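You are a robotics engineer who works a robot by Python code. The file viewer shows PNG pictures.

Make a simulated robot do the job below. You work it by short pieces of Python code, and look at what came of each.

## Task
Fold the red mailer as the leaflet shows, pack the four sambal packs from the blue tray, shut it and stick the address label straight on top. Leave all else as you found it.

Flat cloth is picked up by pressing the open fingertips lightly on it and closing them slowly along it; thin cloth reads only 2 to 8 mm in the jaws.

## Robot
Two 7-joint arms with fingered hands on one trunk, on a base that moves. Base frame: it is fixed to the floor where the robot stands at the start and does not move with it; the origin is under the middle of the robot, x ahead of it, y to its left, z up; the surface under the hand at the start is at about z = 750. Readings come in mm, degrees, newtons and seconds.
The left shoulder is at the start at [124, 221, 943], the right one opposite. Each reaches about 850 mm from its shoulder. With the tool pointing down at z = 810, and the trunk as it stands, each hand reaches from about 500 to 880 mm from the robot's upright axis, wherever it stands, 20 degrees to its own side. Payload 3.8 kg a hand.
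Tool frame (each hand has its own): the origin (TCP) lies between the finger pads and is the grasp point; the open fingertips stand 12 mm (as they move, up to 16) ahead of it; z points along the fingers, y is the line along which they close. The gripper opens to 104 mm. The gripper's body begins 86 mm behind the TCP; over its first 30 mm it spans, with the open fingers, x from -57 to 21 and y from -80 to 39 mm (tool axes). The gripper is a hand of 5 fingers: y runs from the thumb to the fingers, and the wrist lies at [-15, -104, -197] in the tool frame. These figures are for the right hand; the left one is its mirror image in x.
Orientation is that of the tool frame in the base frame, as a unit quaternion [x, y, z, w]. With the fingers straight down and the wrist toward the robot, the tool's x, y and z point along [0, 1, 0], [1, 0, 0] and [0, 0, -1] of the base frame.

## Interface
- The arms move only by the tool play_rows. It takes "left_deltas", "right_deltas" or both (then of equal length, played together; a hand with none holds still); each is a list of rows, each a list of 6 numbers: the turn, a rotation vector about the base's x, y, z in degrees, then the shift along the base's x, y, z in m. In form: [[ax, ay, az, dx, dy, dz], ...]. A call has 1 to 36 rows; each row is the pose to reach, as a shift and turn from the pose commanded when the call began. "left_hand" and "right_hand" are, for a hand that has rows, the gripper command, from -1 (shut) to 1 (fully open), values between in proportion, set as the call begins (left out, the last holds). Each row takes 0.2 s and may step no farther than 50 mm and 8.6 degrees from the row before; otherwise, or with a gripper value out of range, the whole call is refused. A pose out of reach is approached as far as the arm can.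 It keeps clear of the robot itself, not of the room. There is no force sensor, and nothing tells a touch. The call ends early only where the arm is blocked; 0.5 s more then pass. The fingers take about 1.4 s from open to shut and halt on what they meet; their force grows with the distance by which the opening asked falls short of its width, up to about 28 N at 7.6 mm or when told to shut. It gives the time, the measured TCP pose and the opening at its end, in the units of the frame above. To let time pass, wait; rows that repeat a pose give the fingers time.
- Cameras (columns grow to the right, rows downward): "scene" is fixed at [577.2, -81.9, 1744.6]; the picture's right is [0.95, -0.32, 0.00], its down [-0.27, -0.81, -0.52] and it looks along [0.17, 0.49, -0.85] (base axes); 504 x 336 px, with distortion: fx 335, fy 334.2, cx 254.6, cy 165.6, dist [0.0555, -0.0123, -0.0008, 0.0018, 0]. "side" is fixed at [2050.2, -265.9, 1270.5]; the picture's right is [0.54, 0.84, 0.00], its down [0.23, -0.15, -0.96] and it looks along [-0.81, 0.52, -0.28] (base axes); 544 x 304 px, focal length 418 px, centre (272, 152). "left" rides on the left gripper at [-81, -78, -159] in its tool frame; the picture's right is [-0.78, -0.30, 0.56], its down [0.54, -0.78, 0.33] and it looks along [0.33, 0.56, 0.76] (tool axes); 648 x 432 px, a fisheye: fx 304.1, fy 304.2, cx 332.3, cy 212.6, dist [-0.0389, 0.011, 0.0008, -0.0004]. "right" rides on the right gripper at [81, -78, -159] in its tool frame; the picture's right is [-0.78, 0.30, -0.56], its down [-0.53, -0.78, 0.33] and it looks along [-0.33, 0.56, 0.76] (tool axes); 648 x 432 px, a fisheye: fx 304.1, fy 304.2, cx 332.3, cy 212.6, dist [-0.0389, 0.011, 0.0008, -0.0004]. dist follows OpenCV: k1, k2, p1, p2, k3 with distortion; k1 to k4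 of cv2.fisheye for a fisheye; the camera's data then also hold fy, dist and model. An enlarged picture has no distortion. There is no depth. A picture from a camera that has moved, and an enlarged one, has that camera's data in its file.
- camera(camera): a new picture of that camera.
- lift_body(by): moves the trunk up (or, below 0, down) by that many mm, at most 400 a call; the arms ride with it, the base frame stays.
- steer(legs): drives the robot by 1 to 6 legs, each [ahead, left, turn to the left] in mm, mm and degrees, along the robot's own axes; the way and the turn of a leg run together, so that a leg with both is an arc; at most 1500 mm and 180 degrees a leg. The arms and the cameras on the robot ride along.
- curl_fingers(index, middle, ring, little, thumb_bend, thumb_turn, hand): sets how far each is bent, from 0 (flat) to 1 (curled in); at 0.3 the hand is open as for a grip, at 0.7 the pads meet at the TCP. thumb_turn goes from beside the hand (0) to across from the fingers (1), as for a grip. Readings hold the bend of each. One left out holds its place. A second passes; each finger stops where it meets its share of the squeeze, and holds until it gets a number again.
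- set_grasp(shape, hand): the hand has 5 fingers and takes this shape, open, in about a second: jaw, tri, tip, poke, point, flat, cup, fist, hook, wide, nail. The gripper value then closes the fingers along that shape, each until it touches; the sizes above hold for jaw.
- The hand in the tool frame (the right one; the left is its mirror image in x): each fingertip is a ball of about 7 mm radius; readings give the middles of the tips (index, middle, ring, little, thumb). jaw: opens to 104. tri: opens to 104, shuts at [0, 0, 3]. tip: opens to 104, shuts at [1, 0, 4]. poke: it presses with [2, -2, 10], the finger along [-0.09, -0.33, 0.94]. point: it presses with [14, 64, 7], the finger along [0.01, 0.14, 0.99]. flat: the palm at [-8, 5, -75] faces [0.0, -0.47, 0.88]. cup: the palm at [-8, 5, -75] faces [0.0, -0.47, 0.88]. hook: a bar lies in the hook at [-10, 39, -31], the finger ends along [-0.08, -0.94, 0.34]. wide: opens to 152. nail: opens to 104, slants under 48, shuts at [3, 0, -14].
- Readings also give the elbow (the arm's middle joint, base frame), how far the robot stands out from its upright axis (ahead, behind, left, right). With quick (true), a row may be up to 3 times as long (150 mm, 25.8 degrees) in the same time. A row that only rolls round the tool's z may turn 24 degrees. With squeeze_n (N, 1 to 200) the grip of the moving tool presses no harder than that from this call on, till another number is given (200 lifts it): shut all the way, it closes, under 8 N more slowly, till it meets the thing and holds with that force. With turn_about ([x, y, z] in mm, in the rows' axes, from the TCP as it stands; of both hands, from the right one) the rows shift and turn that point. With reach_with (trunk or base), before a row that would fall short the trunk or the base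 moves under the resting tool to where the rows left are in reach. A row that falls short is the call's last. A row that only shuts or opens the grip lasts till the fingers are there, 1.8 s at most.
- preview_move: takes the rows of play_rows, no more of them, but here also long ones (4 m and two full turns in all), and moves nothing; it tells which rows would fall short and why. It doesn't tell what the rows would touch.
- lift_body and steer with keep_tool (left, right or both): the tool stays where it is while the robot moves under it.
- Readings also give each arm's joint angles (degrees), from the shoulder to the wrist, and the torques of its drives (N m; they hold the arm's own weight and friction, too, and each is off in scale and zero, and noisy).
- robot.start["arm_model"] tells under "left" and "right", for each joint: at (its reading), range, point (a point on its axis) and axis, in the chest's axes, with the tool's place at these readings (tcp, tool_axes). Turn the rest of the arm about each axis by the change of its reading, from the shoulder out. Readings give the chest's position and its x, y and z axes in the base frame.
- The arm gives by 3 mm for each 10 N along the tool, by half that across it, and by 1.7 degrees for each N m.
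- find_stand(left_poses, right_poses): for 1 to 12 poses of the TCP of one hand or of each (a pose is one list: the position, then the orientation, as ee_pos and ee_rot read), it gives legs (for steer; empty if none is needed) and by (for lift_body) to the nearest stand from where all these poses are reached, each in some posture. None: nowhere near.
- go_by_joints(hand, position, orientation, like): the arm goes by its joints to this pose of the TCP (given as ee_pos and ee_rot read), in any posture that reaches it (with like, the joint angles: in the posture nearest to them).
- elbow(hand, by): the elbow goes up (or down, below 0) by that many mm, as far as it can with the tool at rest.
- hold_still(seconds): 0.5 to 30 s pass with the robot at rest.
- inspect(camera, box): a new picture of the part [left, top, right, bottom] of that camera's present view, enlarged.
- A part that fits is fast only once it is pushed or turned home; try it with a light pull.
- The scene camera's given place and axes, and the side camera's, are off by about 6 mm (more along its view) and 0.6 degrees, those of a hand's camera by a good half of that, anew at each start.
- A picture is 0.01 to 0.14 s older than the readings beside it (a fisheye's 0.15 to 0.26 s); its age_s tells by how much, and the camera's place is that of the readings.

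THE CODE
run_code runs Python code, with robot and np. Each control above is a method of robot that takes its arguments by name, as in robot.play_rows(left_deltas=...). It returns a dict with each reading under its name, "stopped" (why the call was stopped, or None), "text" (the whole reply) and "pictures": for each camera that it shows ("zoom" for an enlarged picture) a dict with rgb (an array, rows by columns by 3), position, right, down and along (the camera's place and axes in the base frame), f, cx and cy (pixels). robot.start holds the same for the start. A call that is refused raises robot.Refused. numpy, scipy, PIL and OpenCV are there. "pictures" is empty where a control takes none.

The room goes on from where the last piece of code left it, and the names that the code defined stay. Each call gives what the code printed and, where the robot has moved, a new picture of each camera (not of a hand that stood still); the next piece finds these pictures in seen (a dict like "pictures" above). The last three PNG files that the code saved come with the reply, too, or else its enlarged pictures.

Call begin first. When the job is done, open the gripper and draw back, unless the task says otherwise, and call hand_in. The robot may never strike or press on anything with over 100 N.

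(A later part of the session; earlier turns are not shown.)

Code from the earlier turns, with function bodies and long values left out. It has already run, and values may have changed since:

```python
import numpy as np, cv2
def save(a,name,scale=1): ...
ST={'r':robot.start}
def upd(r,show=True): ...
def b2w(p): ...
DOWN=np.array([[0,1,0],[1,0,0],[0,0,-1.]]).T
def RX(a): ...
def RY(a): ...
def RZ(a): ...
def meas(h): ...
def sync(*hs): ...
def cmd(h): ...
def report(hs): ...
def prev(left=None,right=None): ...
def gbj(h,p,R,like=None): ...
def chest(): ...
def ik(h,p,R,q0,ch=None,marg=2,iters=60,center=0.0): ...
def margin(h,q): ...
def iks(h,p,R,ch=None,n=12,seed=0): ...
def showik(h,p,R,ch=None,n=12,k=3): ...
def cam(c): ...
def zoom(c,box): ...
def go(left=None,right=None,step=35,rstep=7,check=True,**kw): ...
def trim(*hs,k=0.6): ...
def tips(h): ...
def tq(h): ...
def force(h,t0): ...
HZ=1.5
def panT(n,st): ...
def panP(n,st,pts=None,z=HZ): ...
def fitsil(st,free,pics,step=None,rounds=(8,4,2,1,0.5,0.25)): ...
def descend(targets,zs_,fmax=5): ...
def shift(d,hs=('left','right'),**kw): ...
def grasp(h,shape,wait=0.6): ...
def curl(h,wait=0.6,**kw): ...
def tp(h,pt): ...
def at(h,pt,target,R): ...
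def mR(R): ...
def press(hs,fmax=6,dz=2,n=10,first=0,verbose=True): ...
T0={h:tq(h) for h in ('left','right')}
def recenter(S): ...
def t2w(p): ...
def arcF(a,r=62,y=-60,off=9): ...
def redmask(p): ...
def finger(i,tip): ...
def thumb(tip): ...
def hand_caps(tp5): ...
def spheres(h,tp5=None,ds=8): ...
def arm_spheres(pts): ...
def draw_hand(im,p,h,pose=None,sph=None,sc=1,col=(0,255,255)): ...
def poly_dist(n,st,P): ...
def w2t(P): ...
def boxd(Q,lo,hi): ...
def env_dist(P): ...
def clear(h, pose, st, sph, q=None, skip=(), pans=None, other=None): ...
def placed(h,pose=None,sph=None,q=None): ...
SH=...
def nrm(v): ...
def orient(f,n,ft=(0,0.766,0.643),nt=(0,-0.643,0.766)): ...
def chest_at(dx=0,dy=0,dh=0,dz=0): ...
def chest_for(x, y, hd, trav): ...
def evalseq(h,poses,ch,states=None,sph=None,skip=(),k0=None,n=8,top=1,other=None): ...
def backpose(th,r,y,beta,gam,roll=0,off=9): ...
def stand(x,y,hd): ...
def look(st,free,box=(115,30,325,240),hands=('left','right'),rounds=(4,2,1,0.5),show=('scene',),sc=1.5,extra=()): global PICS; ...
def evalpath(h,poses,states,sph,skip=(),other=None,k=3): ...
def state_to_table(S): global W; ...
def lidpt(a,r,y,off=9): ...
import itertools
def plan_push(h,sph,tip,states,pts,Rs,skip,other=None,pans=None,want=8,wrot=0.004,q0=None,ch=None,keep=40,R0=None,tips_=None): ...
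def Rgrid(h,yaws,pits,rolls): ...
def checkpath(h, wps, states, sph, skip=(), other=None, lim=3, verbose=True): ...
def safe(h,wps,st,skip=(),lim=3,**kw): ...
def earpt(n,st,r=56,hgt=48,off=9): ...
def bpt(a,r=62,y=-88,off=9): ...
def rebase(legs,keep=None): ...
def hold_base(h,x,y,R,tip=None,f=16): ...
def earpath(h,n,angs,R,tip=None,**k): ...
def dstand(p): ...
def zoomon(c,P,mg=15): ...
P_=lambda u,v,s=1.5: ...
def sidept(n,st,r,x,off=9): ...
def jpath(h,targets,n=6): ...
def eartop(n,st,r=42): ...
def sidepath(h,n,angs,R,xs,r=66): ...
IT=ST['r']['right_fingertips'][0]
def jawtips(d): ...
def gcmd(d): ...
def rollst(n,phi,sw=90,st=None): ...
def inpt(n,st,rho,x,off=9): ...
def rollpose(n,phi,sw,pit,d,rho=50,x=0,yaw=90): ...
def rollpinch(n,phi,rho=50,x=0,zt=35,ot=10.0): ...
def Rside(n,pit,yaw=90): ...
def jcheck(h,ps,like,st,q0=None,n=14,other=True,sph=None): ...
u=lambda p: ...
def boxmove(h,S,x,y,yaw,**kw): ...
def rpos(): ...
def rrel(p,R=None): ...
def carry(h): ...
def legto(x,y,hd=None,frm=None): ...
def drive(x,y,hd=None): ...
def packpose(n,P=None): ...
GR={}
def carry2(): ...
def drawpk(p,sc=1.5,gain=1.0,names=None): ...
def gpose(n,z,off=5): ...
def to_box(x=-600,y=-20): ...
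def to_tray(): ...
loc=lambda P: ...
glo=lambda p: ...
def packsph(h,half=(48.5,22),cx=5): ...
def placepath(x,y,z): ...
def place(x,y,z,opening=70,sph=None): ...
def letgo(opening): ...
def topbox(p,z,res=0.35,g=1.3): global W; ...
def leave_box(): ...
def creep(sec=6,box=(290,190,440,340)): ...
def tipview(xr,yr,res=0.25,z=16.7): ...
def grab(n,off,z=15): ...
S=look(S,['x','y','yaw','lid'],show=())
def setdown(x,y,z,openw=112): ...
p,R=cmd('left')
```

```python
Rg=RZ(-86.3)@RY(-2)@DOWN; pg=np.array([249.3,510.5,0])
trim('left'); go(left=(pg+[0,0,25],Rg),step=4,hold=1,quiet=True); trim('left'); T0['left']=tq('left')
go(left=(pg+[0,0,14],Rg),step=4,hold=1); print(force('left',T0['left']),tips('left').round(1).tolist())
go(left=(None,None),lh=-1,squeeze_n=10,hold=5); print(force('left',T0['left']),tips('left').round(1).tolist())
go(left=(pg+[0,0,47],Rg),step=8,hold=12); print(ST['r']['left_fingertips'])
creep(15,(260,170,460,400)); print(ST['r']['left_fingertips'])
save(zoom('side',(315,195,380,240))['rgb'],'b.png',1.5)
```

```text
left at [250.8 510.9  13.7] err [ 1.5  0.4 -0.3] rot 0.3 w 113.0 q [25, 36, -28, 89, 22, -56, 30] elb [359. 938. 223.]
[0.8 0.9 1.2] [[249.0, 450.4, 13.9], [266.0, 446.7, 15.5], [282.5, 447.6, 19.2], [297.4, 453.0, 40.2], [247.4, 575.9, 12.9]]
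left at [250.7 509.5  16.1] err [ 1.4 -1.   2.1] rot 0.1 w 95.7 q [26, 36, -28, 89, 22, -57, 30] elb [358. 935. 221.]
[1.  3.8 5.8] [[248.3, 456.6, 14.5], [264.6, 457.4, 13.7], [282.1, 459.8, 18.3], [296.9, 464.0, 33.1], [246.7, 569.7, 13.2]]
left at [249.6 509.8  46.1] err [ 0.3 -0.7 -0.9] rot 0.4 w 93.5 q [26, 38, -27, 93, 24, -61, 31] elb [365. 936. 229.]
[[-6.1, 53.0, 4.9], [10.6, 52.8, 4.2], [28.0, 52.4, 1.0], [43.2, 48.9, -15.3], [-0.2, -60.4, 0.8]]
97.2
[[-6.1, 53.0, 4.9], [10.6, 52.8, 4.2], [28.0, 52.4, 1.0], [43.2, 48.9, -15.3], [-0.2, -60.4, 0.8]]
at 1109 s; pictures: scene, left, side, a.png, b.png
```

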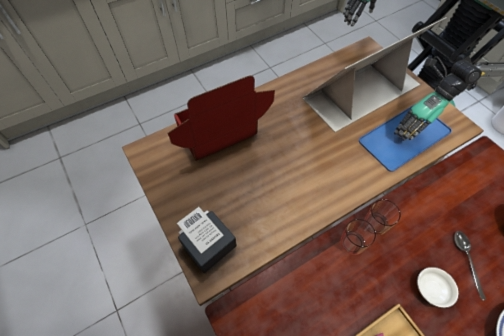

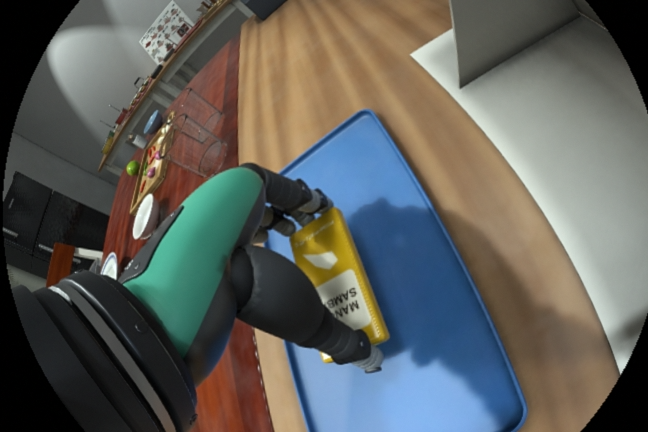

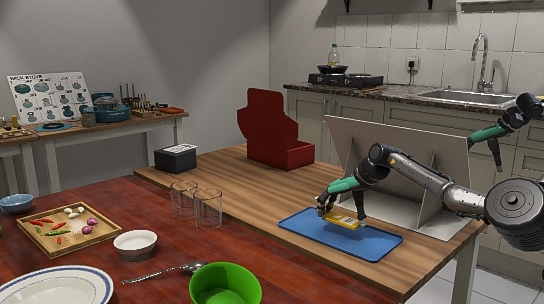

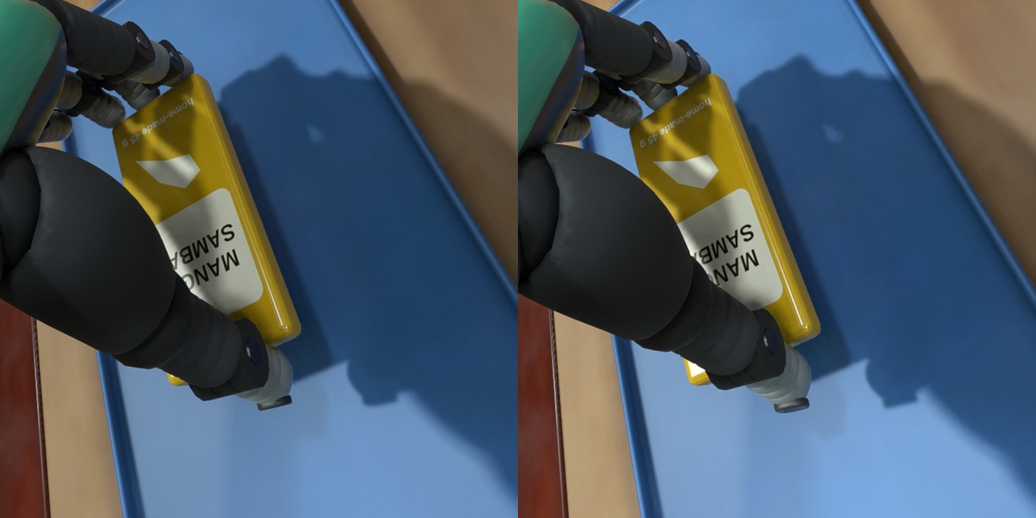

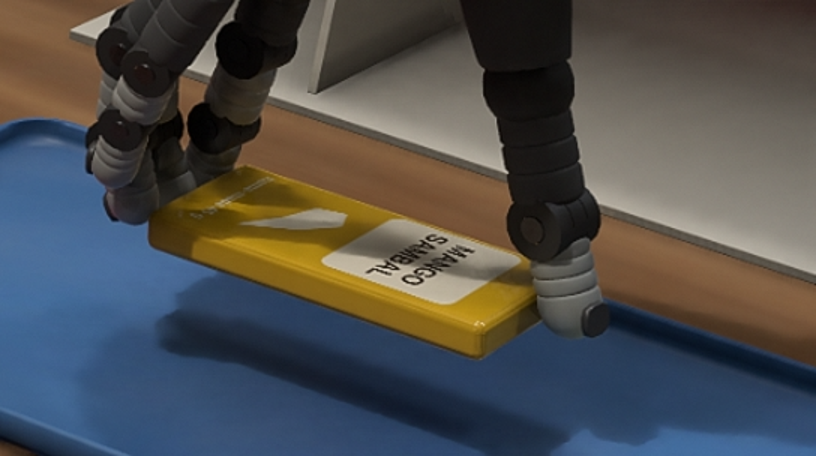

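```python
to_box(-660,-10)
safe('right',[rrel([390,-260,115],RZ(10)@DOWN)],S,lim=10,quiet=True)
drive(-575,-10,0)
S=look(S,['x','y','yaw','lid'],show=())
R_,t_=panT('base',S); Rpl=R_@RZ(-90)@RY(-2)@DOWN
w=[(glo([-60,130,140]),R_@RZ(-50)@DOWN),(glo([-30,20,125]),Rpl),(glo([-34,3,70]),Rpl)]
m=checkpath('left',w+[(glo([-34,3,30]),Rpl)],S,packsph('left',half=(22,48.5),cx=7),other=placed('right')); assert m>4
go(left=w,step=22,rstep=6,hold=2)
l=cam('left'); save(topbox(l,29),'a.png'); print(loc(tips('left')).round())
```

```text
left path [(46.8, 't2', 'table'), (72.0, 'cam', 'stand')] q [ 18. 103. -46. 139.  29. -41.  77.]
robot [ -95.3 1202.1  -90. ] [481.0, 352.0, 557.0, 525.0] None
robot [-324.6 1229.9  -90.1] [481.0, 344.0, 556.0, 526.0] None
left path [(57.4, 'l2', 'stand')] q [ 15.  63. -31. 133.  33. -67.  45.]
[486.0, 344.0, 535.0, 525.0]
robot [-332.7 1236.     0.1] [486.0, 360.0, 535.0, 525.0] None
robot [-675.9 1224.2    0.3] [485.0, 356.0, 535.0, 525.0] None
robot [-658.6   10.3    1.8] [486.0, 356.0, 535.0, 525.0] None
robot [-658.2  -15.9   -0.4] [486.0, 355.0, 535.0, 525.0] None
width 99.0
right path [(56.1, 'i2', 'SR')] q [ -5.  87. -16. 135.  38. -48.  54.]
robot [-578.8   -7.6   -0.1] [487.0, 392.0, 535.0, 561.0] None
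{'x': -98.5, 'y': -47.5, 'yaw': -2.5, 'lid': -3.0} cost 7275
left path [(40.0, 'i2', 'PL'), (35.9, 't2', 'IL'), (25.0, 'pack', 'F'), (13.5, 'pack', 'base')] q [ 48.  24. -63.  85.  77. -62. -49.]
left at [-134.8  -40.8   69.4] err [-2.5  2.2 -0.6] rot 0.3 w 98.6 q [44, 21, -51, 90, 70, -72, -47] elb [-350.  299.  232.]
[[-43. -47.  66.]
 [-25. -47.  68.]
 [ -9. -46.  71.]
 [  7. -43.  86.]
 [-36.  65.  67.]]
at 1140 s; pictures: scene, right, left, side, a.png
```

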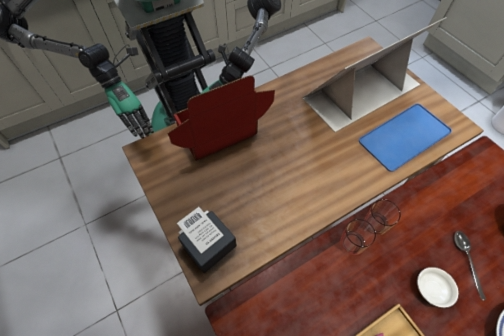

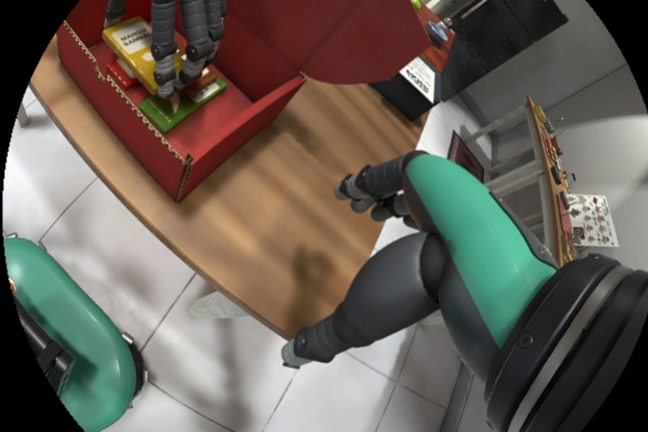

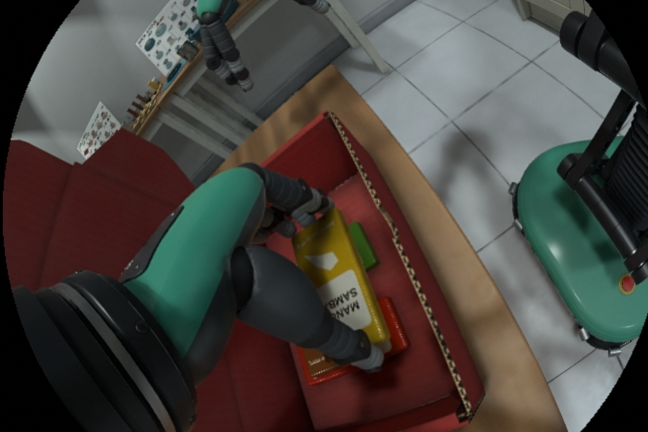

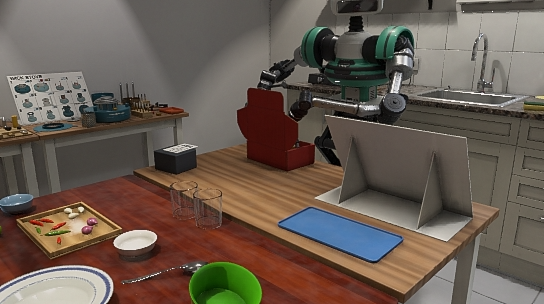

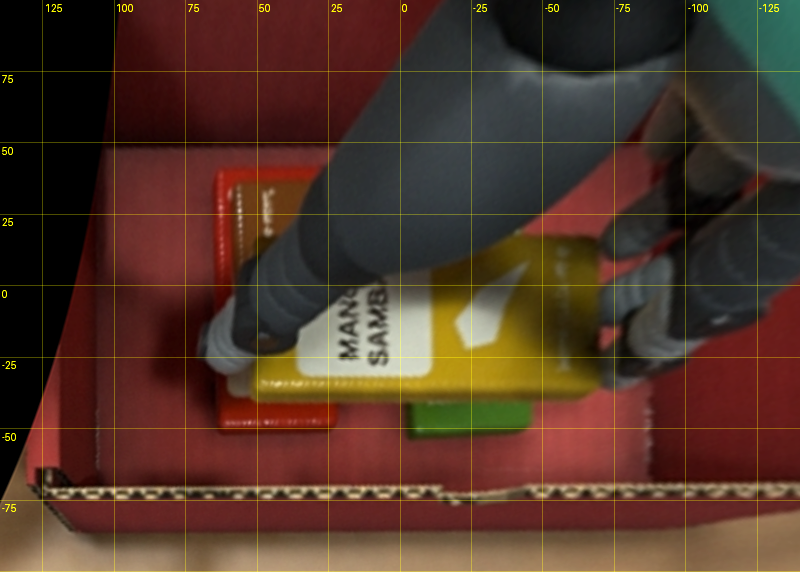

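```python
setdown(-40.5,3,29.5,116)
save(cam('right')['rgb'],'b.png',1.5)
```

```text
left at [-138.6  -43.3   31. ] err [ 0.2 -0.6  1.5] rot 0.3 w 99.6 q [41, 20, -53, 86, 69, -68, -51] elb [-360.  291.  221.]
[0.4 0.1 0.5] [[-46.4, -50.3, 28.2], [-28.9, -49.5, 29.2], [-13.8, -48.8, 32.2], [3.0, -45.9, 48.0], [-40.1, 62.7, 28.4]]
at 1148 s; pictures: scene, left, side, a.png, b.png
```

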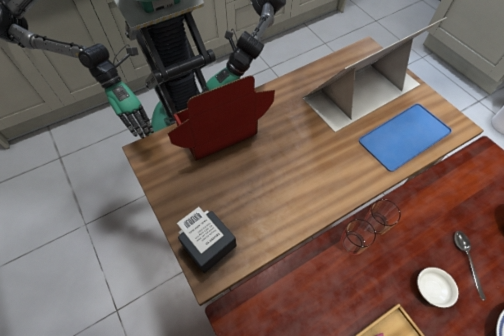

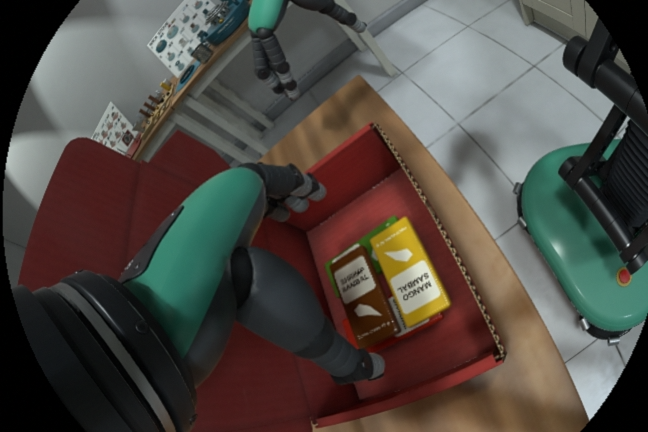

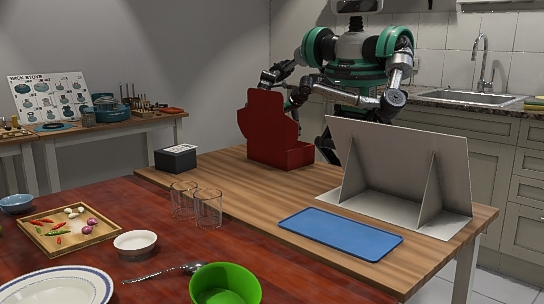

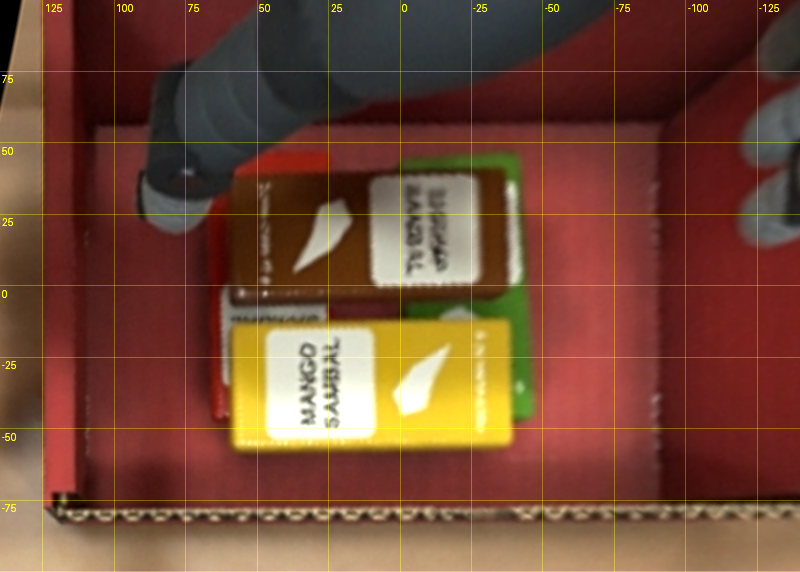

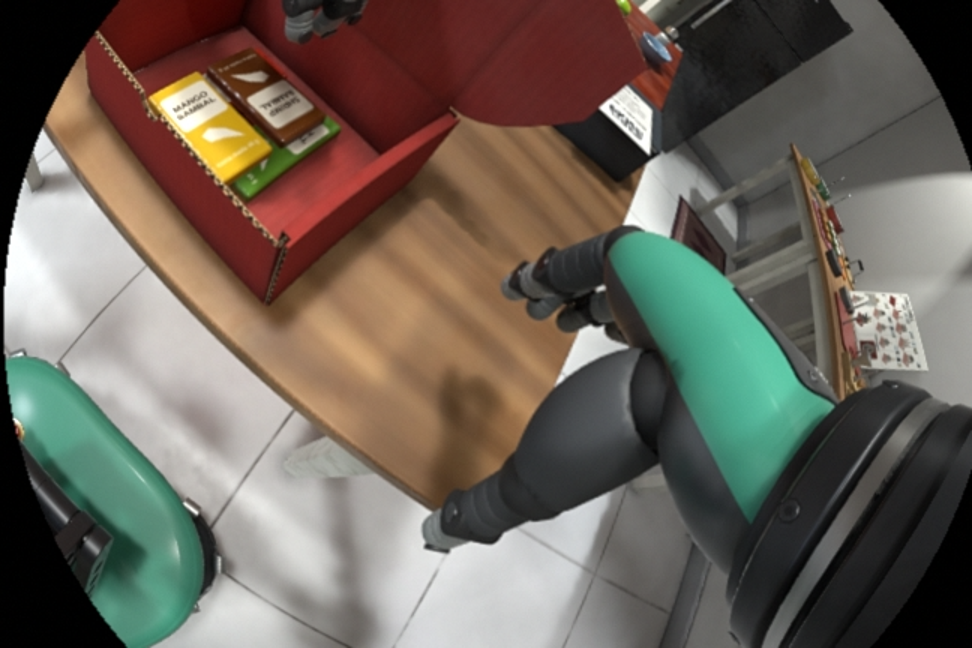

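```python
safe('left',[(glo([-40,120,135]),R_@RZ(-50)@DOWN),(glo([-90,260,150]),R_@RZ(-35)@DOWN)],S,lim=10,step=30,quiet=True,lh=0.3,squeeze_n=200)
S=look(S,['x','y','yaw','lid','T','WL','WR'],show=('scene',),extra=[('side',(220,70,350,190))])
S.update(T=0,WL=0,WR=0); S=recenter(S); print(rpos(),list(SH),IT)
def Hgrid(h,yaws,els,rolls):
    out=[]
    for y,e,r in itertools.product(yaws,els,rolls):
        R=RZ(y)@RY(-e)@RX(r)@RY(-90)@DOWN; out.append(((y,e,r),R if h=='right' else mR(R)))
    return out
def tuckpt(st,d,y,off=9): return panP('T',st,[(304.5+d,y)],z=HZ-off)[0]
def lidin(st,r,y,off=9): return panP('lid',st,[(155.5+r,y)],z=HZ+off)[0]
def lidout(st,r,y,off=9): return panP('lid',st,[(155.5+r,y)],z=HZ-off)[0]
sphPL=spheres('left',SH['point'])
st=dict(S,lid=10,T=104)
for yy in (40,60,80):
    res_=[]
    for lab,R in Hgrid('left',range(30,85,10),range(-10,31,10),range(0,121,20)):
        ps=at('left',IT,lidin(st,130,yy),R); c=clear('left',ps,st,sphPL,skip=[(('i2',),('lid',))])
        if c[0][0]>3:
            o=iks('left',*ps,n=4)
            if o: res_.append((c[0][0],lab,c[:2],round(o[0][0]),o[0][1].round().astype(int).tolist()))
    res_.sort(key=lambda t:-t[0]); print(yy)
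    for r in res_[:5]: print('   ',r)
```

```text
left path [(37.0, 'l2', 'lid'), (43.3, 'l2', 'WL')] q [ 32.  84. -44. 131.  68. -44.  11.]
{'x': -100.5, 'y': -47.5, 'yaw': -2.5, 'lid': -3.0, 'T': -0.5, 'WL': 3, 'WR': -2.0} cost 11489
[-479.9   18.6    2.4] ['flat', 'pad', 'open', 'shut', 'point', 'thumbonly'] [12.7, 58.5, 2.6]
40
60
80
    (4.4, (70, 10, 60), [(4.4, 'i1', 'lid'), (5.1, 't1', 'T')], 56, [34, 40, -75, 88, 61, 54, 53])
at 1150 s; pictures: scene, left, side, o0.png
```

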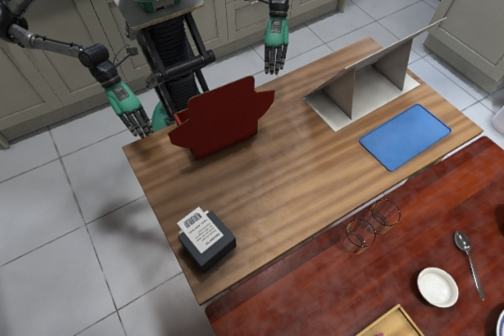

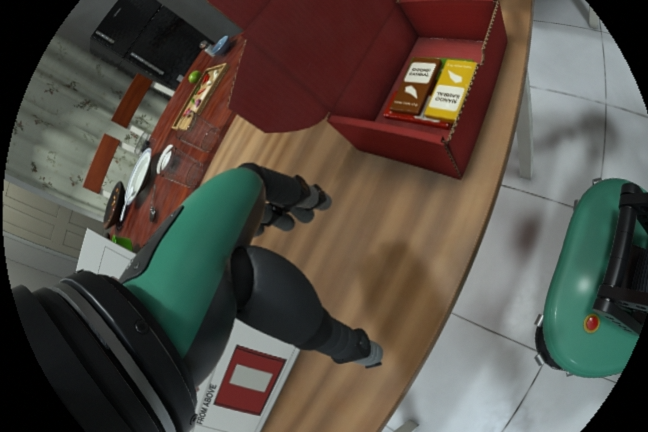

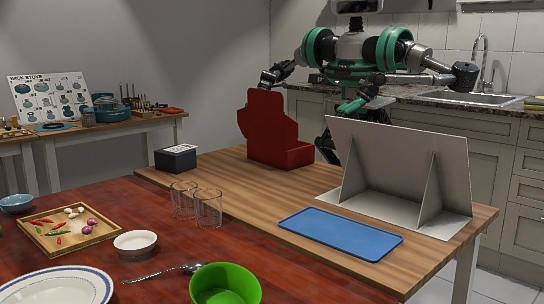

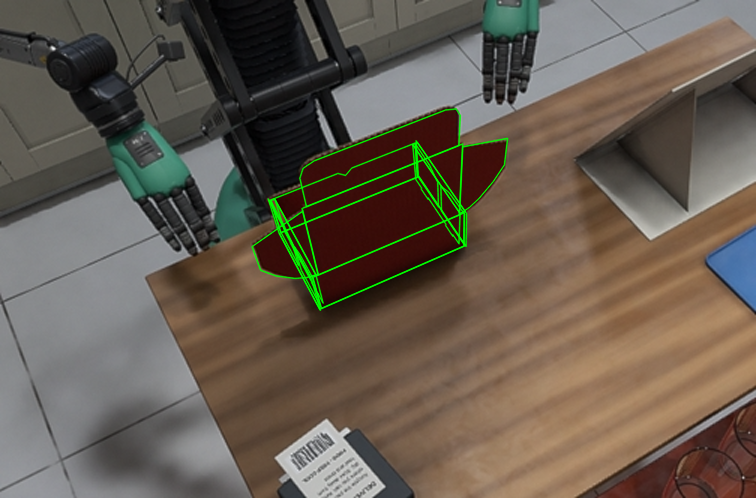

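```python
st=dict(S,lid=10,T=75)
for yy,rr in ((30,128),(50,128),(30,118)):
    res_=[]
    for lab,R in Hgrid('left',range(20,75,10),range(-10,21,10),range(0,101,20)):
        ps=at('left',IT,lidin(st,rr,yy),R); c=clear('left',ps,st,sphPL,skip=[(('i2',),('lid',))])
        c2=clear('left',ps,st,sphPL,skip=[(('i2','i1'),('lid',))])
        if c[0][0]>3 and c2[0][0]>6:
            o=iks('left',*ps,n=4)
            if o: res_.append((c2[0][0],lab,c2[:2],round(o[0][0]),o[0][1].round().astype(int).tolist()))
    res_.sort(key=lambda t:-t[0]); print(yy,rr)
    for r in res_[:6]: print('   ',r)
sphJ=spheres('right',jawtips(100))
for pit in (0,-15,-25):
    R=RZ(0)@RY(pit)@DOWN; print(pit)
    for T_ in (0,35,70,102):
        s=dict(S,lid=10 if T_ else -3,T=T_); ps=at('right',jawtips(100)[1],tuckpt(s,58,30),R); o=iks('right',*ps,n=5)
        print('  ',T_,ps[0].round(),clear('right',ps,s,sphJ,skip=[(('i2','m2','r2'),('T',))])[:2],[(round(m),q.round().astype(int).tolist()) for m,q,_ in o[:1]])
```

```text
30 128
    (12.6, (40, 20, 80), [(12.6, 'palm', 'F'), (12.9, 'i2', 'T')], 28, [8, 5, -48, 86, 62, 52, 32])
    (12.3, (20, 10, 80), [(12.3, 'i2', 'T'), (31.0, 'palm', 'F')], 16, [9, -7, -49, 81, 73, 66, 6])
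    (12.3, (30, 20, 80), [(12.3, 'wrist', 'F'), (12.9, 'i2', 'T')], 21, [10, -2, -48, 79, 63, 61, 26])
    (12.2, (30, 10, 80), [(12.2, 'i2', 'T'), (31.3, 'palm', 'F')], 22, [5, -1, -46, 89, 71, 53, 9])
    (12.1, (40, 10, 80), [(12.1, 'i2', 'T'), (31.3, 'palm', 'F')], 25, [-1, 2, -40, 96, 64, 38, 17])
    (12.1, (50, 10, 80), [(12.1, 'i2', 'T'), (28.9, 'i0', 'lid')], 44, [19, 24, -62, 100, 90, 49, 18])
50 128
    (12.6, (40, 20, 80), [(12.6, 'palm', 'F'), (12.9, 'i2', 'T')], 31, [7, 8, -47, 88, 62, 51, 33])
    (12.3, (20, 10, 80), [(12.3, 'i2', 'T'), (30.7, 'palm', 'F')], 19, [8, -4, -47, 84, 73, 64, 6])
    (12.2, (30, 10, 80), [(12.2, 'i2', 'T'), (31.3, 'palm', 'F')], 24, [3, 1, -44, 92, 71, 51, 10])
    (12.1, (40, 10, 80), [(12.1, 'i2', 'T'), (31.3, 'palm', 'F')], 42, [15, 19, -59, 98, 89, 56, 12])
    (12.1, (50, 10, 80), [(12.1, 'i2', 'T'), (28.9, 'i0', 'lid')], 42, [18, 28, -61, 102, 90, 49, 20])
    (12.1, (50, 20, 80), [(12.1, 'palm', 'F'), (12.8, 'i2', 'T')], 39, [8, 16, -48, 92, 62, 44, 41])
30 118
    (21.5, (40, 10, 80), [(21.5, 'palm', 'F'), (21.8, 'i2', 'T')], 26, [0, 3, -41, 94, 64, 39, 19])
    (21.4, (30, 10, 80), [(21.4, 'palm', 'F'), (21.9, 'i2', 'T')], 22, [5, -1, -46, 87, 70, 53, 12])
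    (21.3, (20, 0, 80), [(21.3, 'i2', 'T'), (35.7, 't1', 'lid')], 19, [8, -4, -51, 88, 85, 65, -9])
    (21.2, (30, 0, 80), [(21.2, 'i2', 'T'), (37.0, 'i0', 'lid')], 23, [2, 0, -45, 96, 83, 49, -8])
    (21.1, (20, 10, 80), [(21.1, 'palm', 'F'), (22.0, 'i2', 'T')], 16, [10, -7, -49, 78, 72, 66, 8])
    (21.1, (40, 0, 80), [(21.1, 'i2', 'T'), (33.2, 'i0', 'lid')], 24, [-5, 1, -37, 102, 79, 31, -5])
0
   0 [ 47.  41. 291.] [(0.6, 'i1', 'T'), (49.9, 'm2', 'lid')] [(22, [90, 24, -76, 101, 51, -93, 73])]
   35 [-34.  41. 279.] [(12.7, 'i1', 'T'), (49.9, 'm2', 'lid')] [(20, [97, 28, -85, 118, 57, -95, 89])]
   70 [-54.  41. 250.] [(16.4, 'm1', 'T'), (49.6, 'm2', 'lid')] [(19, [92, 29, -86, 122, 52, -96, 92])]
   102 [-56.  41. 218.] [(11.6, 'm1', 'T'), (41.1, 'm1', 'lid')] [(13, [75, 27, -77, 122, 39, -102, 85])]
-15
   0 [ 47.  41. 278.] [(-3.7, 'i1', 'T'), (49.9, 'm2', 'lid')] [(16, [66, 21, -62, 112, 17, -99, 66])]
   35 [-33.  41. 266.] [(9.4, 'i1', 'T'), (49.9, 'm2', 'lid')] [(4, [51, 17, -57, 126, 3, -111, 61])]
   70 [-54.  41. 237.] [(15.7, 'i1', 'T'), (49.9, 'm2', 'lid')] [(7, [33, 9, -51, 129, -15, -108, 48])]
   102 [-55.  41. 205.] [(14.4, 'm1', 'T'), (45.4, 'm1', 'lid')] [(14, [23, 7, -49, 128, -23, -101, 44])]
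-25
   0 [ 50.  41. 269.] [(-6.7, 'i1', 'T'), (49.9, 'm2', 'lid')] [(21, [45, 13, -50, 116, -10, -94, 52])]
   35 [-31.  41. 257.] [(6.9, 'i1', 'T'), (49.9, 'm2', 'lid')] [(15, [25, 4, -48, 129, -29, -97, 40])]
   70 [-51.  41. 229.] [(14.4, 'i1', 'T'), (49.9, 'm2', 'lid')] [(13, [16, 3, -49, 131, -36, -91, 39])]
   102 [-53.  41. 197.] [(15.7, 'm1', 'T'), (48.3, 'm1', 'lid')] [(15, [12, 6, -49, 129, -38, -86, 42])]
at 1150 s; pictures: none, as the robot has not moved
```

```python
upd(robot.lift_body(by=80)); sync(); print(ST['r']['trunk travel left (down, up)'],b2w(chest()[0]))
grasp('left','point',1.2); print(meas('left')[0],meas('right')[0])
sphPL=spheres('left')
def ev(yy,labL,yawR,pitR,ch=None):
    RL=Hgrid('left',[labL[0]],[labL[1]],[labL[2]])[0][1]; psL=at('left',IT,lidin(dict(S,lid=10),128,yy),RL); oL=iks('left',*psL,n=5)
    if not oL: print('no ik L'); return
    oth=placed('left',psL,sphPL,oL[0][1]); out=[]; q=[60,25,-65,115,20,-90,60]
    for T_ in (0,35,70):
        s=dict(S,lid=10,T=T_); ps=at('right',jawtips(100)[1],tuckpt(s,60,yy),RZ(yawR)@RY(pitR)@DOWN); q,ep,er,P=ik('right',*ps,q,center=0.2)
        c=[x for x in clear('right',ps,s,sphJ,q=(P,),other=oth) if x[2]=='other']; out.append((c[0][:2],round(margin('right',q)),round(ep)))
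    print(yy,labL,yawR,pitR,'L',round(oL[0][0]),oL[0][1].round(),out)
for yy in (0,30):
    for labL in ((50,10,80),(50,0,80),(60,5,60),(55,10,100)):
        for yawR,pitR in ((0,0),(15,0),(15,-10)): ev(yy,labL,yawR,pitR)
```

```text
[-353.0, 103.0] [-496.6   18.4  521.8]
left point [[-13.6, 62.6, 0.5], [10.7, -7.0, -56.3], [24.7, -9.6, -62.9], [36.4, -9.7, -67.4], [-18.1, 31.2, -26.7]] [0.29, 1.0, 1.0, 1.0, 0.99, 0.87]
[-88.1 260.4 231.7] [ -77.7 -228.2  192.5]
0 (50, 10, 80) 0 0 L 30 [  8.   7. -50.  76.  59.  44.  40.] [((67.2, 'm2'), 22, 0), ((60.9, 'm2'), 22, 0), ((31.2, 'm2'), 22, 0)]
0 (50, 10, 80) 15 0 L 30 [  8.   7. -50.  76.  59.  44.  40.] [((67.2, 'm2'), 29, 0), ((60.9, 'm2'), 22, 0), ((31.2, 'm2'), 19, 0)]
0 (50, 10, 80) 15 -10 L 30 [  8.   7. -50.  76.  59.  44.  40.] [((63.4, 't2'), 23, 0), ((60.9, 'm2'), 17, 0), ((31.2, 'm2'), 14, 0)]
0 (50, 0, 80) 0 0 L 41 [ 16.  18. -64.  86.  90.  46.  15.] [((66.8, 'm2'), 22, 0), ((55.9, 'm2'), 22, 0), ((26.7, 'm2'), 22, 0)]
0 (50, 0, 80) 15 0 L 41 [ 16.  18. -64.  86.  90.  46.  15.] [((66.8, 'm2'), 29, 0), ((55.9, 'm2'), 22, 0), ((26.7, 'm2'), 19, 0)]
0 (50, 0, 80) 15 -10 L 41 [ 16.  18. -64.  86.  90.  46.  15.] [((54.0, 't2'), 23, 0), ((52.8, 't2'), 17, 0), ((26.7, 'm2'), 14, 0)]
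0 (60, 5, 60) 0 0 L 37 [ 18.  14. -58.  66.  45.  50.  47.] [((65.8, 'm2'), 22, 0), ((61.2, 'm2'), 22, 0), ((40.9, 'i2'), 22, 0)]
0 (60, 5, 60) 15 0 L 37 [ 18.  14. -58.  66.  45.  50.  47.] [((65.8, 'm2'), 29, 0), ((61.2, 'm2'), 22, 0), ((41.1, 'm2'), 19, 0)]
0 (60, 5, 60) 15 -10 L 37 [ 18.  14. -58.  66.  45.  50.  47.] [((65.8, 'm2'), 23, 0), ((61.2, 'm2'), 17, 0), ((41.1, 'm2'), 14, 0)]
0 (55, 10, 100) 0 0 L 45 [ 16.  22. -63.  93.  98.  40.  31.] [((56.0, 't2'), 22, 0), ((45.9, 'm2'), 22, 0), ((12.3, 'm2'), 22, 0)]
0 (55, 10, 100) 15 0 L 45 [ 16.  22. -63.  93.  98.  40.  31.] [((59.4, 't2'), 29, 0), ((45.9, 'm2'), 22, 0), ((12.3, 'm2'), 19, 0)]
0 (55, 10, 100) 15 -10 L 45 [ 16.  22. -63.  93.  98.  40.  31.] [((42.8, 't2'), 23, 0), ((43.8, 't2'), 17, 0), ((12.3, 'm2'), 14, 0)]
30 (50, 10, 80) 0 0 L 35 [  7.  12. -49.  79.  59.  43.  41.] [((67.2, 'm2'), 21, 0), ((60.9, 'm2'), 22, 0), ((31.2, 'm2'), 21, 0)]
30 (50, 10, 80) 15 0 L 35 [  7.  12. -49.  79.  59.  43.  41.] [((67.2, 'm2'), 31, 0), ((60.9, 'm2'), 26, 0), ((31.2, 'm2'), 23, 0)]
30 (50, 10, 80) 15 -10 L 35 [  7.  12. -49.  79.  59.  43.  41.] [((63.4, 't2'), 26, 0), ((60.9, 'm2'), 20, 0), ((31.2, 'm2'), 18, 0)]
30 (50, 0, 80) 0 0 L 46 [ 15.  23. -62.  90.  90.  45.  17.] [((66.8, 'm2'), 21, 0), ((55.9, 'm2'), 22, 0), ((26.7, 'm2'), 21, 0)]
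30 (50, 0, 80) 15 0 L 46 [ 15.  23. -62.  90.  90.  45.  17.] [((66.8, 'm2'), 31, 0), ((55.9, 'm2'), 26, 0), ((26.7, 'm2'), 23, 0)]
30 (50, 0, 80) 15 -10 L 46 [ 15.  23. -62.  90.  90.  45.  17.] [((54.0, 't2'), 26, 0), ((52.8, 't2'), 20, 0), ((26.7, 'm2'), 18, 0)]
30 (60, 5, 60) 0 0 L 41 [ 17.  18. -57.  69.  44.  50.  49.] [((65.8, 'm2'), 21, 0), ((61.2, 'm2'), 22, 0), ((40.9, 'i2'), 21, 0)]
30 (60, 5, 60) 15 0 L 41 [ 17.  18. -57.  69.  44.  50.  49.] [((65.8, 'm2'), 31, 0), ((61.2, 'm2'), 26, 0), ((41.1, 'm2'), 23, 0)]
30 (60, 5, 60) 15 -10 L 41 [ 17.  18. -57.  69.  44.  50.  49.] [((65.8, 'm2'), 26, 0), ((61.2, 'm2'), 20, 0), ((41.1, 'm2'), 18, 0)]
30 (55, 10, 100) 0 0 L 48 [ 16.  27. -63.  96.  98.  39.  34.] [((56.0, 't2'), 21, 0), ((45.9, 'm2'), 22, 0), ((12.3, 'm2'), 21, 0)]
30 (55, 10, 100) 15 0 L 48 [ 16.  27. -63.  96.  98.  39.  34.] [((59.4, 't2'), 31, 0), ((45.9, 'm2'), 26, 0), ((12.3, 'm2'), 23, 0)]
30 (55, 10, 100) 15 -10 L 48 [ 16.  27. -63.  96.  98.  39.  34.] [((42.8, 't2'), 26, 0), ((43.8, 't2'), 20, 0), ((12.3, 'm2'), 18, 0)]
at 1155 s; pictures: scene, right, left, side
```

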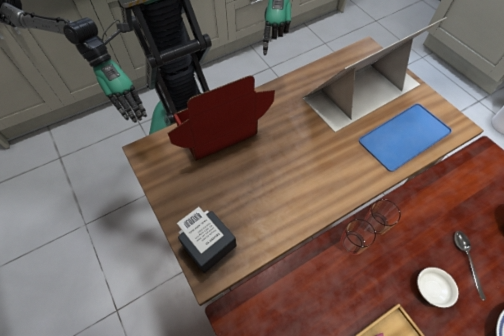

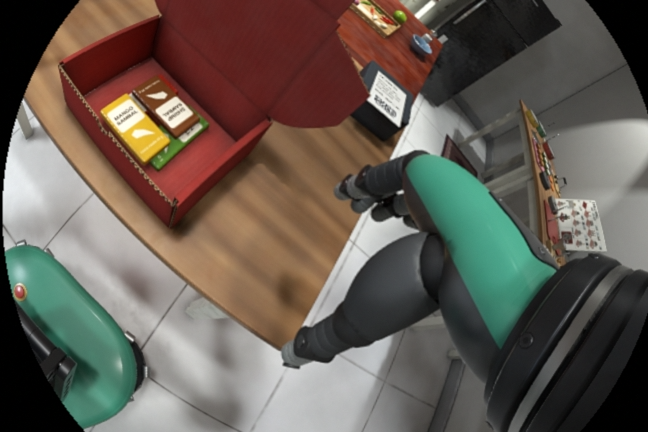

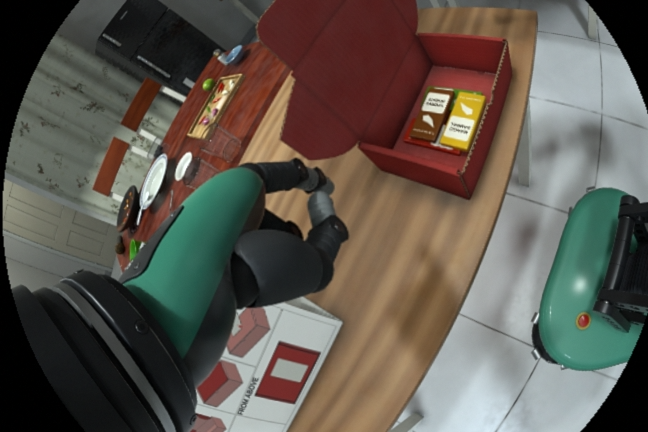

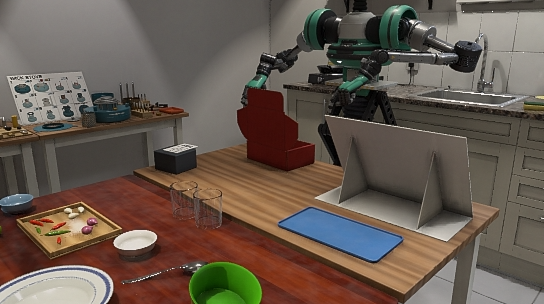

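```python
ITL=np.array(ST['r']['left_fingertips'][0])*[-1,1,1]
RL=Hgrid('left',[50],[5],[75])[0][1]
pre=at('left',ITL,[-40,200,230],RL); o=showik('left',*pre)
qt,m=jcheck('left',pre,[10,60,-65,115,90,30,30],S)
assert m>25
gbj('left',*pre,like=qt)
prop=at('left',ITL,lidin(dict(S,lid=10),128,30),RL)
safe('left',[at('left',ITL,[10,70,208],RL),prop],S,lim=10,step=25,hold=1)
trim('left'); go(left=prop,quiet=True); print(tips('left')[0],lidin(dict(S,lid=10),128,30))
go(right=(None,None),rh=gcmd(100),quiet=True,hold=3); RT=np.array(ST['r']['right_fingertips']); print(RT.tolist())
Rt=DOWN
w=[(np.array([-50,-150,335.]),RZ(10)@DOWN),at('right',RT[1],[115,30,335],Rt),at('right',RT[1],tuckpt(S,61,30,off=22),Rt)]
print(checkpath('right',w,S,spheres('right'),other=placed('left')))
```

```text
left marg 38 [-12.  45. -40. 106.  64.  46.  44.] elb [-504.  431.  300.] wr [-281.  247.  142.]
left marg 38 [ 13.  55. -72. 106.  82.  63.  38.] elb [-429.  467.  337.] wr [-281.  247.  142.]
left marg 37 [ -13.   43.  -38.  106. -118.  -45. -135.] elb [-510.  426.  297.] wr [-281.  247.  142.]
left to [ -1.  51. -55. 106.  74.  54.  40.] ep 0 worst (76.2, 'i2', 'WL') box [-82. 137. 201.] [-49. 237. 222.]
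Traceback (most recent call last):
  File "code178", line 6, in <module>
    gbj('left',*pre,like=qt)
    ~~~^^^^^^^^^^^^^^^^^^^^^
Refused: it found no way there; nothing moved
at 1155 s; pictures: scene, side
```

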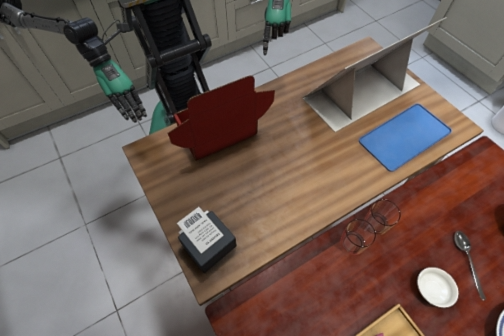

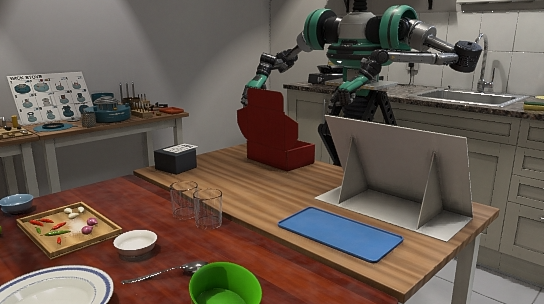

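```python
prop=at('left',ITL,lidin(dict(S,lid=10),128,30),RL)
report(['left'])
wp=jpath('left',[(pre,qt)],n=6)
r=prev(left=wp+[at('left',ITL,[10,70,208],RL),prop])
```

```text
left at [-88.1 260.4 231.7] err [-0.9  0.3  0.9] rot 0.2 w 0.0 q [10, 72, -20, 128, 66, -56, 5] elb [-439.  514.  429.]
target q [ -4.  50. -50. 106.  71.  52.  41.] 0.0
every row is in reach
left fingertips at the last pose, as now bent (base frame): [[723.0, 614.0, 965.0], [709.0, 694.0, 919.0], [713.0, 697.0, 903.0], [717.0, 698.0, 891.0], [715.0, 655.0, 958.0]]
at 1155 s; pictures: scene, side
```

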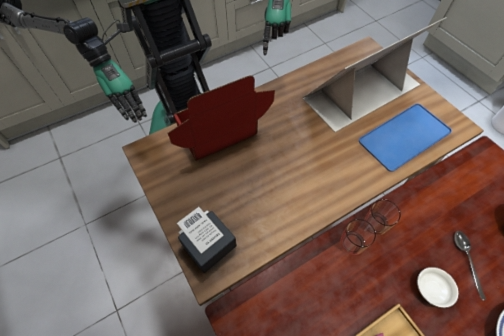

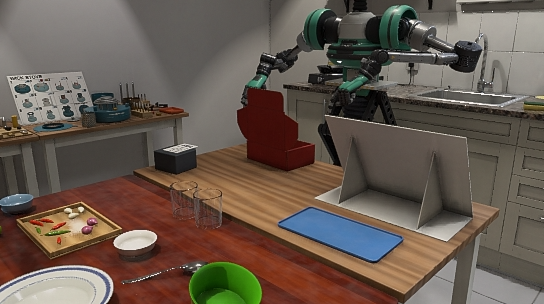

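```python
safe('left',wp,S,lim=20,step=30)
safe('left',[at('left',ITL,[10,70,208],RL),prop],S,lim=10,step=25,hold=1)
trim('left'); go(left=prop,quiet=True); print(tips('left')[0],lidin(dict(S,lid=10),128,30))
go(right=(None,None),rh=gcmd(100),quiet=True,hold=3); RT=np.array(ST['r']['right_fingertips']); print(RT.tolist())
Rt=DOWN
w=[(np.array([-50,-150,335.]),RZ(10)@DOWN),at('right',RT[1],[115,30,335],Rt),at('right',RT[1],tuckpt(S,61,30,off=22),Rt)]
print(checkpath('right',w,S,spheres('right'),other=placed('left')))
```

```text
left path [(99.4, 'i2', 'WL'), (83.1, 'i2', 'WL'), (75.4, 'i2', 'WL'), (75.8, 'i2', 'WL'), (82.2, 'i2', 'WL'), (100.6, 'i2', 'WL')] q [-13.  44. -39. 106.  62.  45.  45.]
left at [-83.2 158.9 202.2] err [-0.9 -2.9  1.5] rot 0.4 w 0.0 q [-29, -5, 2, 106, 142, -34, -64] elb [-588.  215.  260.]
left path [(37.4, 'palm', 'IL'), (30.1, 'i2', 'lid')] q [-11. -22.  -5.  80. 144. -34. -88.]
!! SHORT
["left hand out of reach, approached as far as the arm can: row 5 (row 5: the arm would meet the robot's body; short by 20.0 mm and 0.0 degrees)", "left joints allow a turn about the tool's z of: [0.0, -60.0]", 'trunk travel left (down, up): [-353.0, 103.0]']
left at [-48.9  69.8 187.7] err [-52.  78.  12.] rot 0.2 w 0.0 q [-21, -4, -12, 96, 164, -28, -92] elb [-549.  209.  245.]
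Traceback (most recent call last):
  File "code180", line 2, in <module>
    safe('left',[at('left',ITL,[10,70,208],RL),prop],S,lim=10,step=25,hold=1)
    ~~~~^^^^^^^^^^^^^^^^^^^^^^^^^^^^^^^^^^^^^^^^^^^^^^^^^^^^^^^^^^^^^^^^^^^^^
  File "code22", line 16, in go
    return _go(left=left,right=right,step=step,rstep=rstep,**kw)
RuntimeError: move fell short
at 1160 s; pictures: scene, left, side
```

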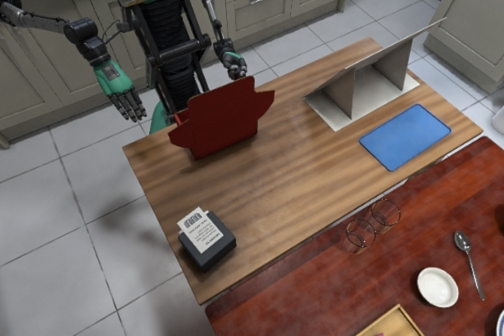

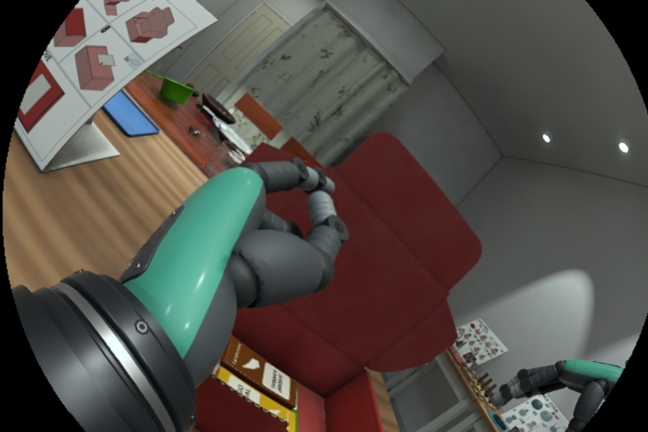

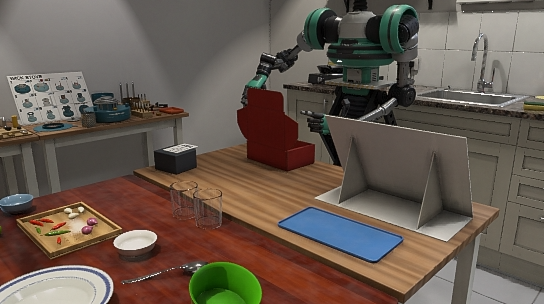

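```python
pre=at('left',ITL,[-50,215,250],RL)
safe('left',[pre],S,lim=15,step=30)
for like in ([0,35,-45,106,40,45,60],[-20,0,-10,106,-20,35,105]):
    qt,m=jcheck('left',pre,like,S)
    if m>25:
        try: gbj('left',*pre,like=qt); break
        except robot.Refused as e: print(e)
```

```text
left path [(59.6, 'l1', 'SL')] q [-30. -12.  10. 111. 126. -39. -50.]
left at [-93.1 177.6 220.6] err [-0.8  0.8 -0.1] rot 0.3 w 0.0 q [-32, 3, 1, 111, 152, -30, -68] elb [-606.  249.  267.]
left to [-20.  44. -31. 111.  60.  42.  47.] ep 0 worst (75.7, 'r0', 'SL') box [-92. 144. 131.] [-65. 184. 221.]
left at [-93.  176.3 219.9] err [-0.7 -0.5 -0.8] rot 0.3 w 0.0 q [-19, 45, -32, 111, 61, 43, 46] elb [-527.  435.  314.]
at 1165 s; pictures: scene, left, side
```

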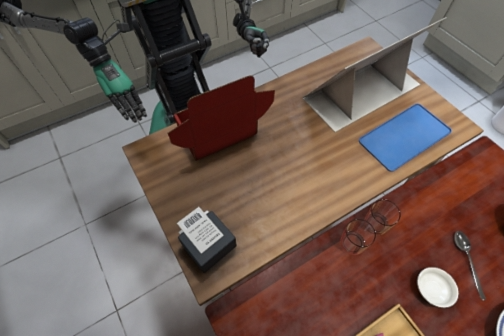

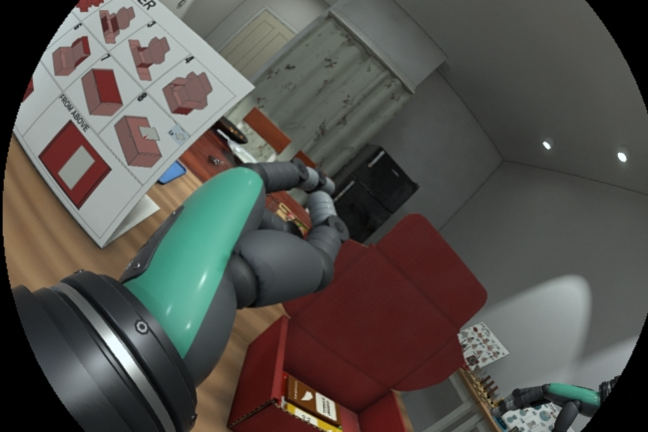

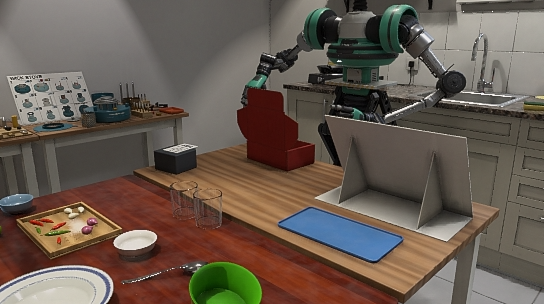

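```python
safe('left',[at('left',ITL,[10,70,212],RL),prop],S,lim=10,step=25,hold=1)
trim('left'); go(left=prop,quiet=True); print(tips('left')[0],lidin(dict(S,lid=10),128,30))
go(right=(None,None),rh=gcmd(100),quiet=True,hold=3); RT=np.array(ST['r']['right_fingertips']); print(RT.tolist())
Rt=DOWN
w=[(np.array([-50,-150,335.]),RZ(10)@DOWN),at('right',RT[1],[115,30,335],Rt),at('right',RT[1],tuckpt(S,61,30,off=22),Rt)]
prev(right=w)
safe('right',w,S,lim=6,step=30,hold=1); trim('right'); go(right=w[-1],hold=1)
S=look(S,['x','y','yaw','lid'],show=('side','right'),extra=[('side',(220,50,370,190))])
```

```text
left path [(41.4, 'palm', 'IL'), (30.1, 'i2', 'lid')] q [  7.  12. -49.  79.  60.  42.  35.]
left at [  1.8 -10.2 177.3] err [-1.3 -2.   1.6] rot 0.1 w 0.0 q [4, 10, -45, 80, 54, 39, 37] elb [-437.  270.  234.]
[ 43.5  31.1 204. ] [ 45.4  30.  205. ]
[[6.1, 50.1, 4.1], [-10.7, 49.8, 3.8], [-28.0, 49.8, -0.3], [-43.6, 50.8, -16.2], [-0.3, -50.8, 3.5]]
every row is in reach
right fingertips at the last pose, as now bent (base frame): [[751.0, 554.0, 1049.0], [734.0, 551.0, 1049.0], [718.0, 548.0, 1053.0], [703.0, 545.0, 1069.0], [727.0, 653.0, 1050.0]]
right path [(94.8, 'i2', 'T'), (23.4, 'i2', 'T'), (11.5, 'i1', 'T')] q [ 79.  23. -81.  94.  44. -84.  73.]
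right at [ 60.1  41.7 293. ] err [0.4 1.  0.1] rot 0.5 w 85.8 q [57, 14, -55, 95, 22, -95, 56] elb [-201. -244.  370.]
right at [ 59.   40.8 292.5] err [-0.7  0.1 -0.4] rot 0.4 w 85.8 q [57, 14, -55, 94, 23, -95, 56] elb [-199. -240.  377.]
{'x': -2.0, 'y': -1.0, 'yaw': 0.0, 'lid': -2.0} cost 5905
at 1174 s; pictures: scene, right, left, side, o0.png, o1.png
```

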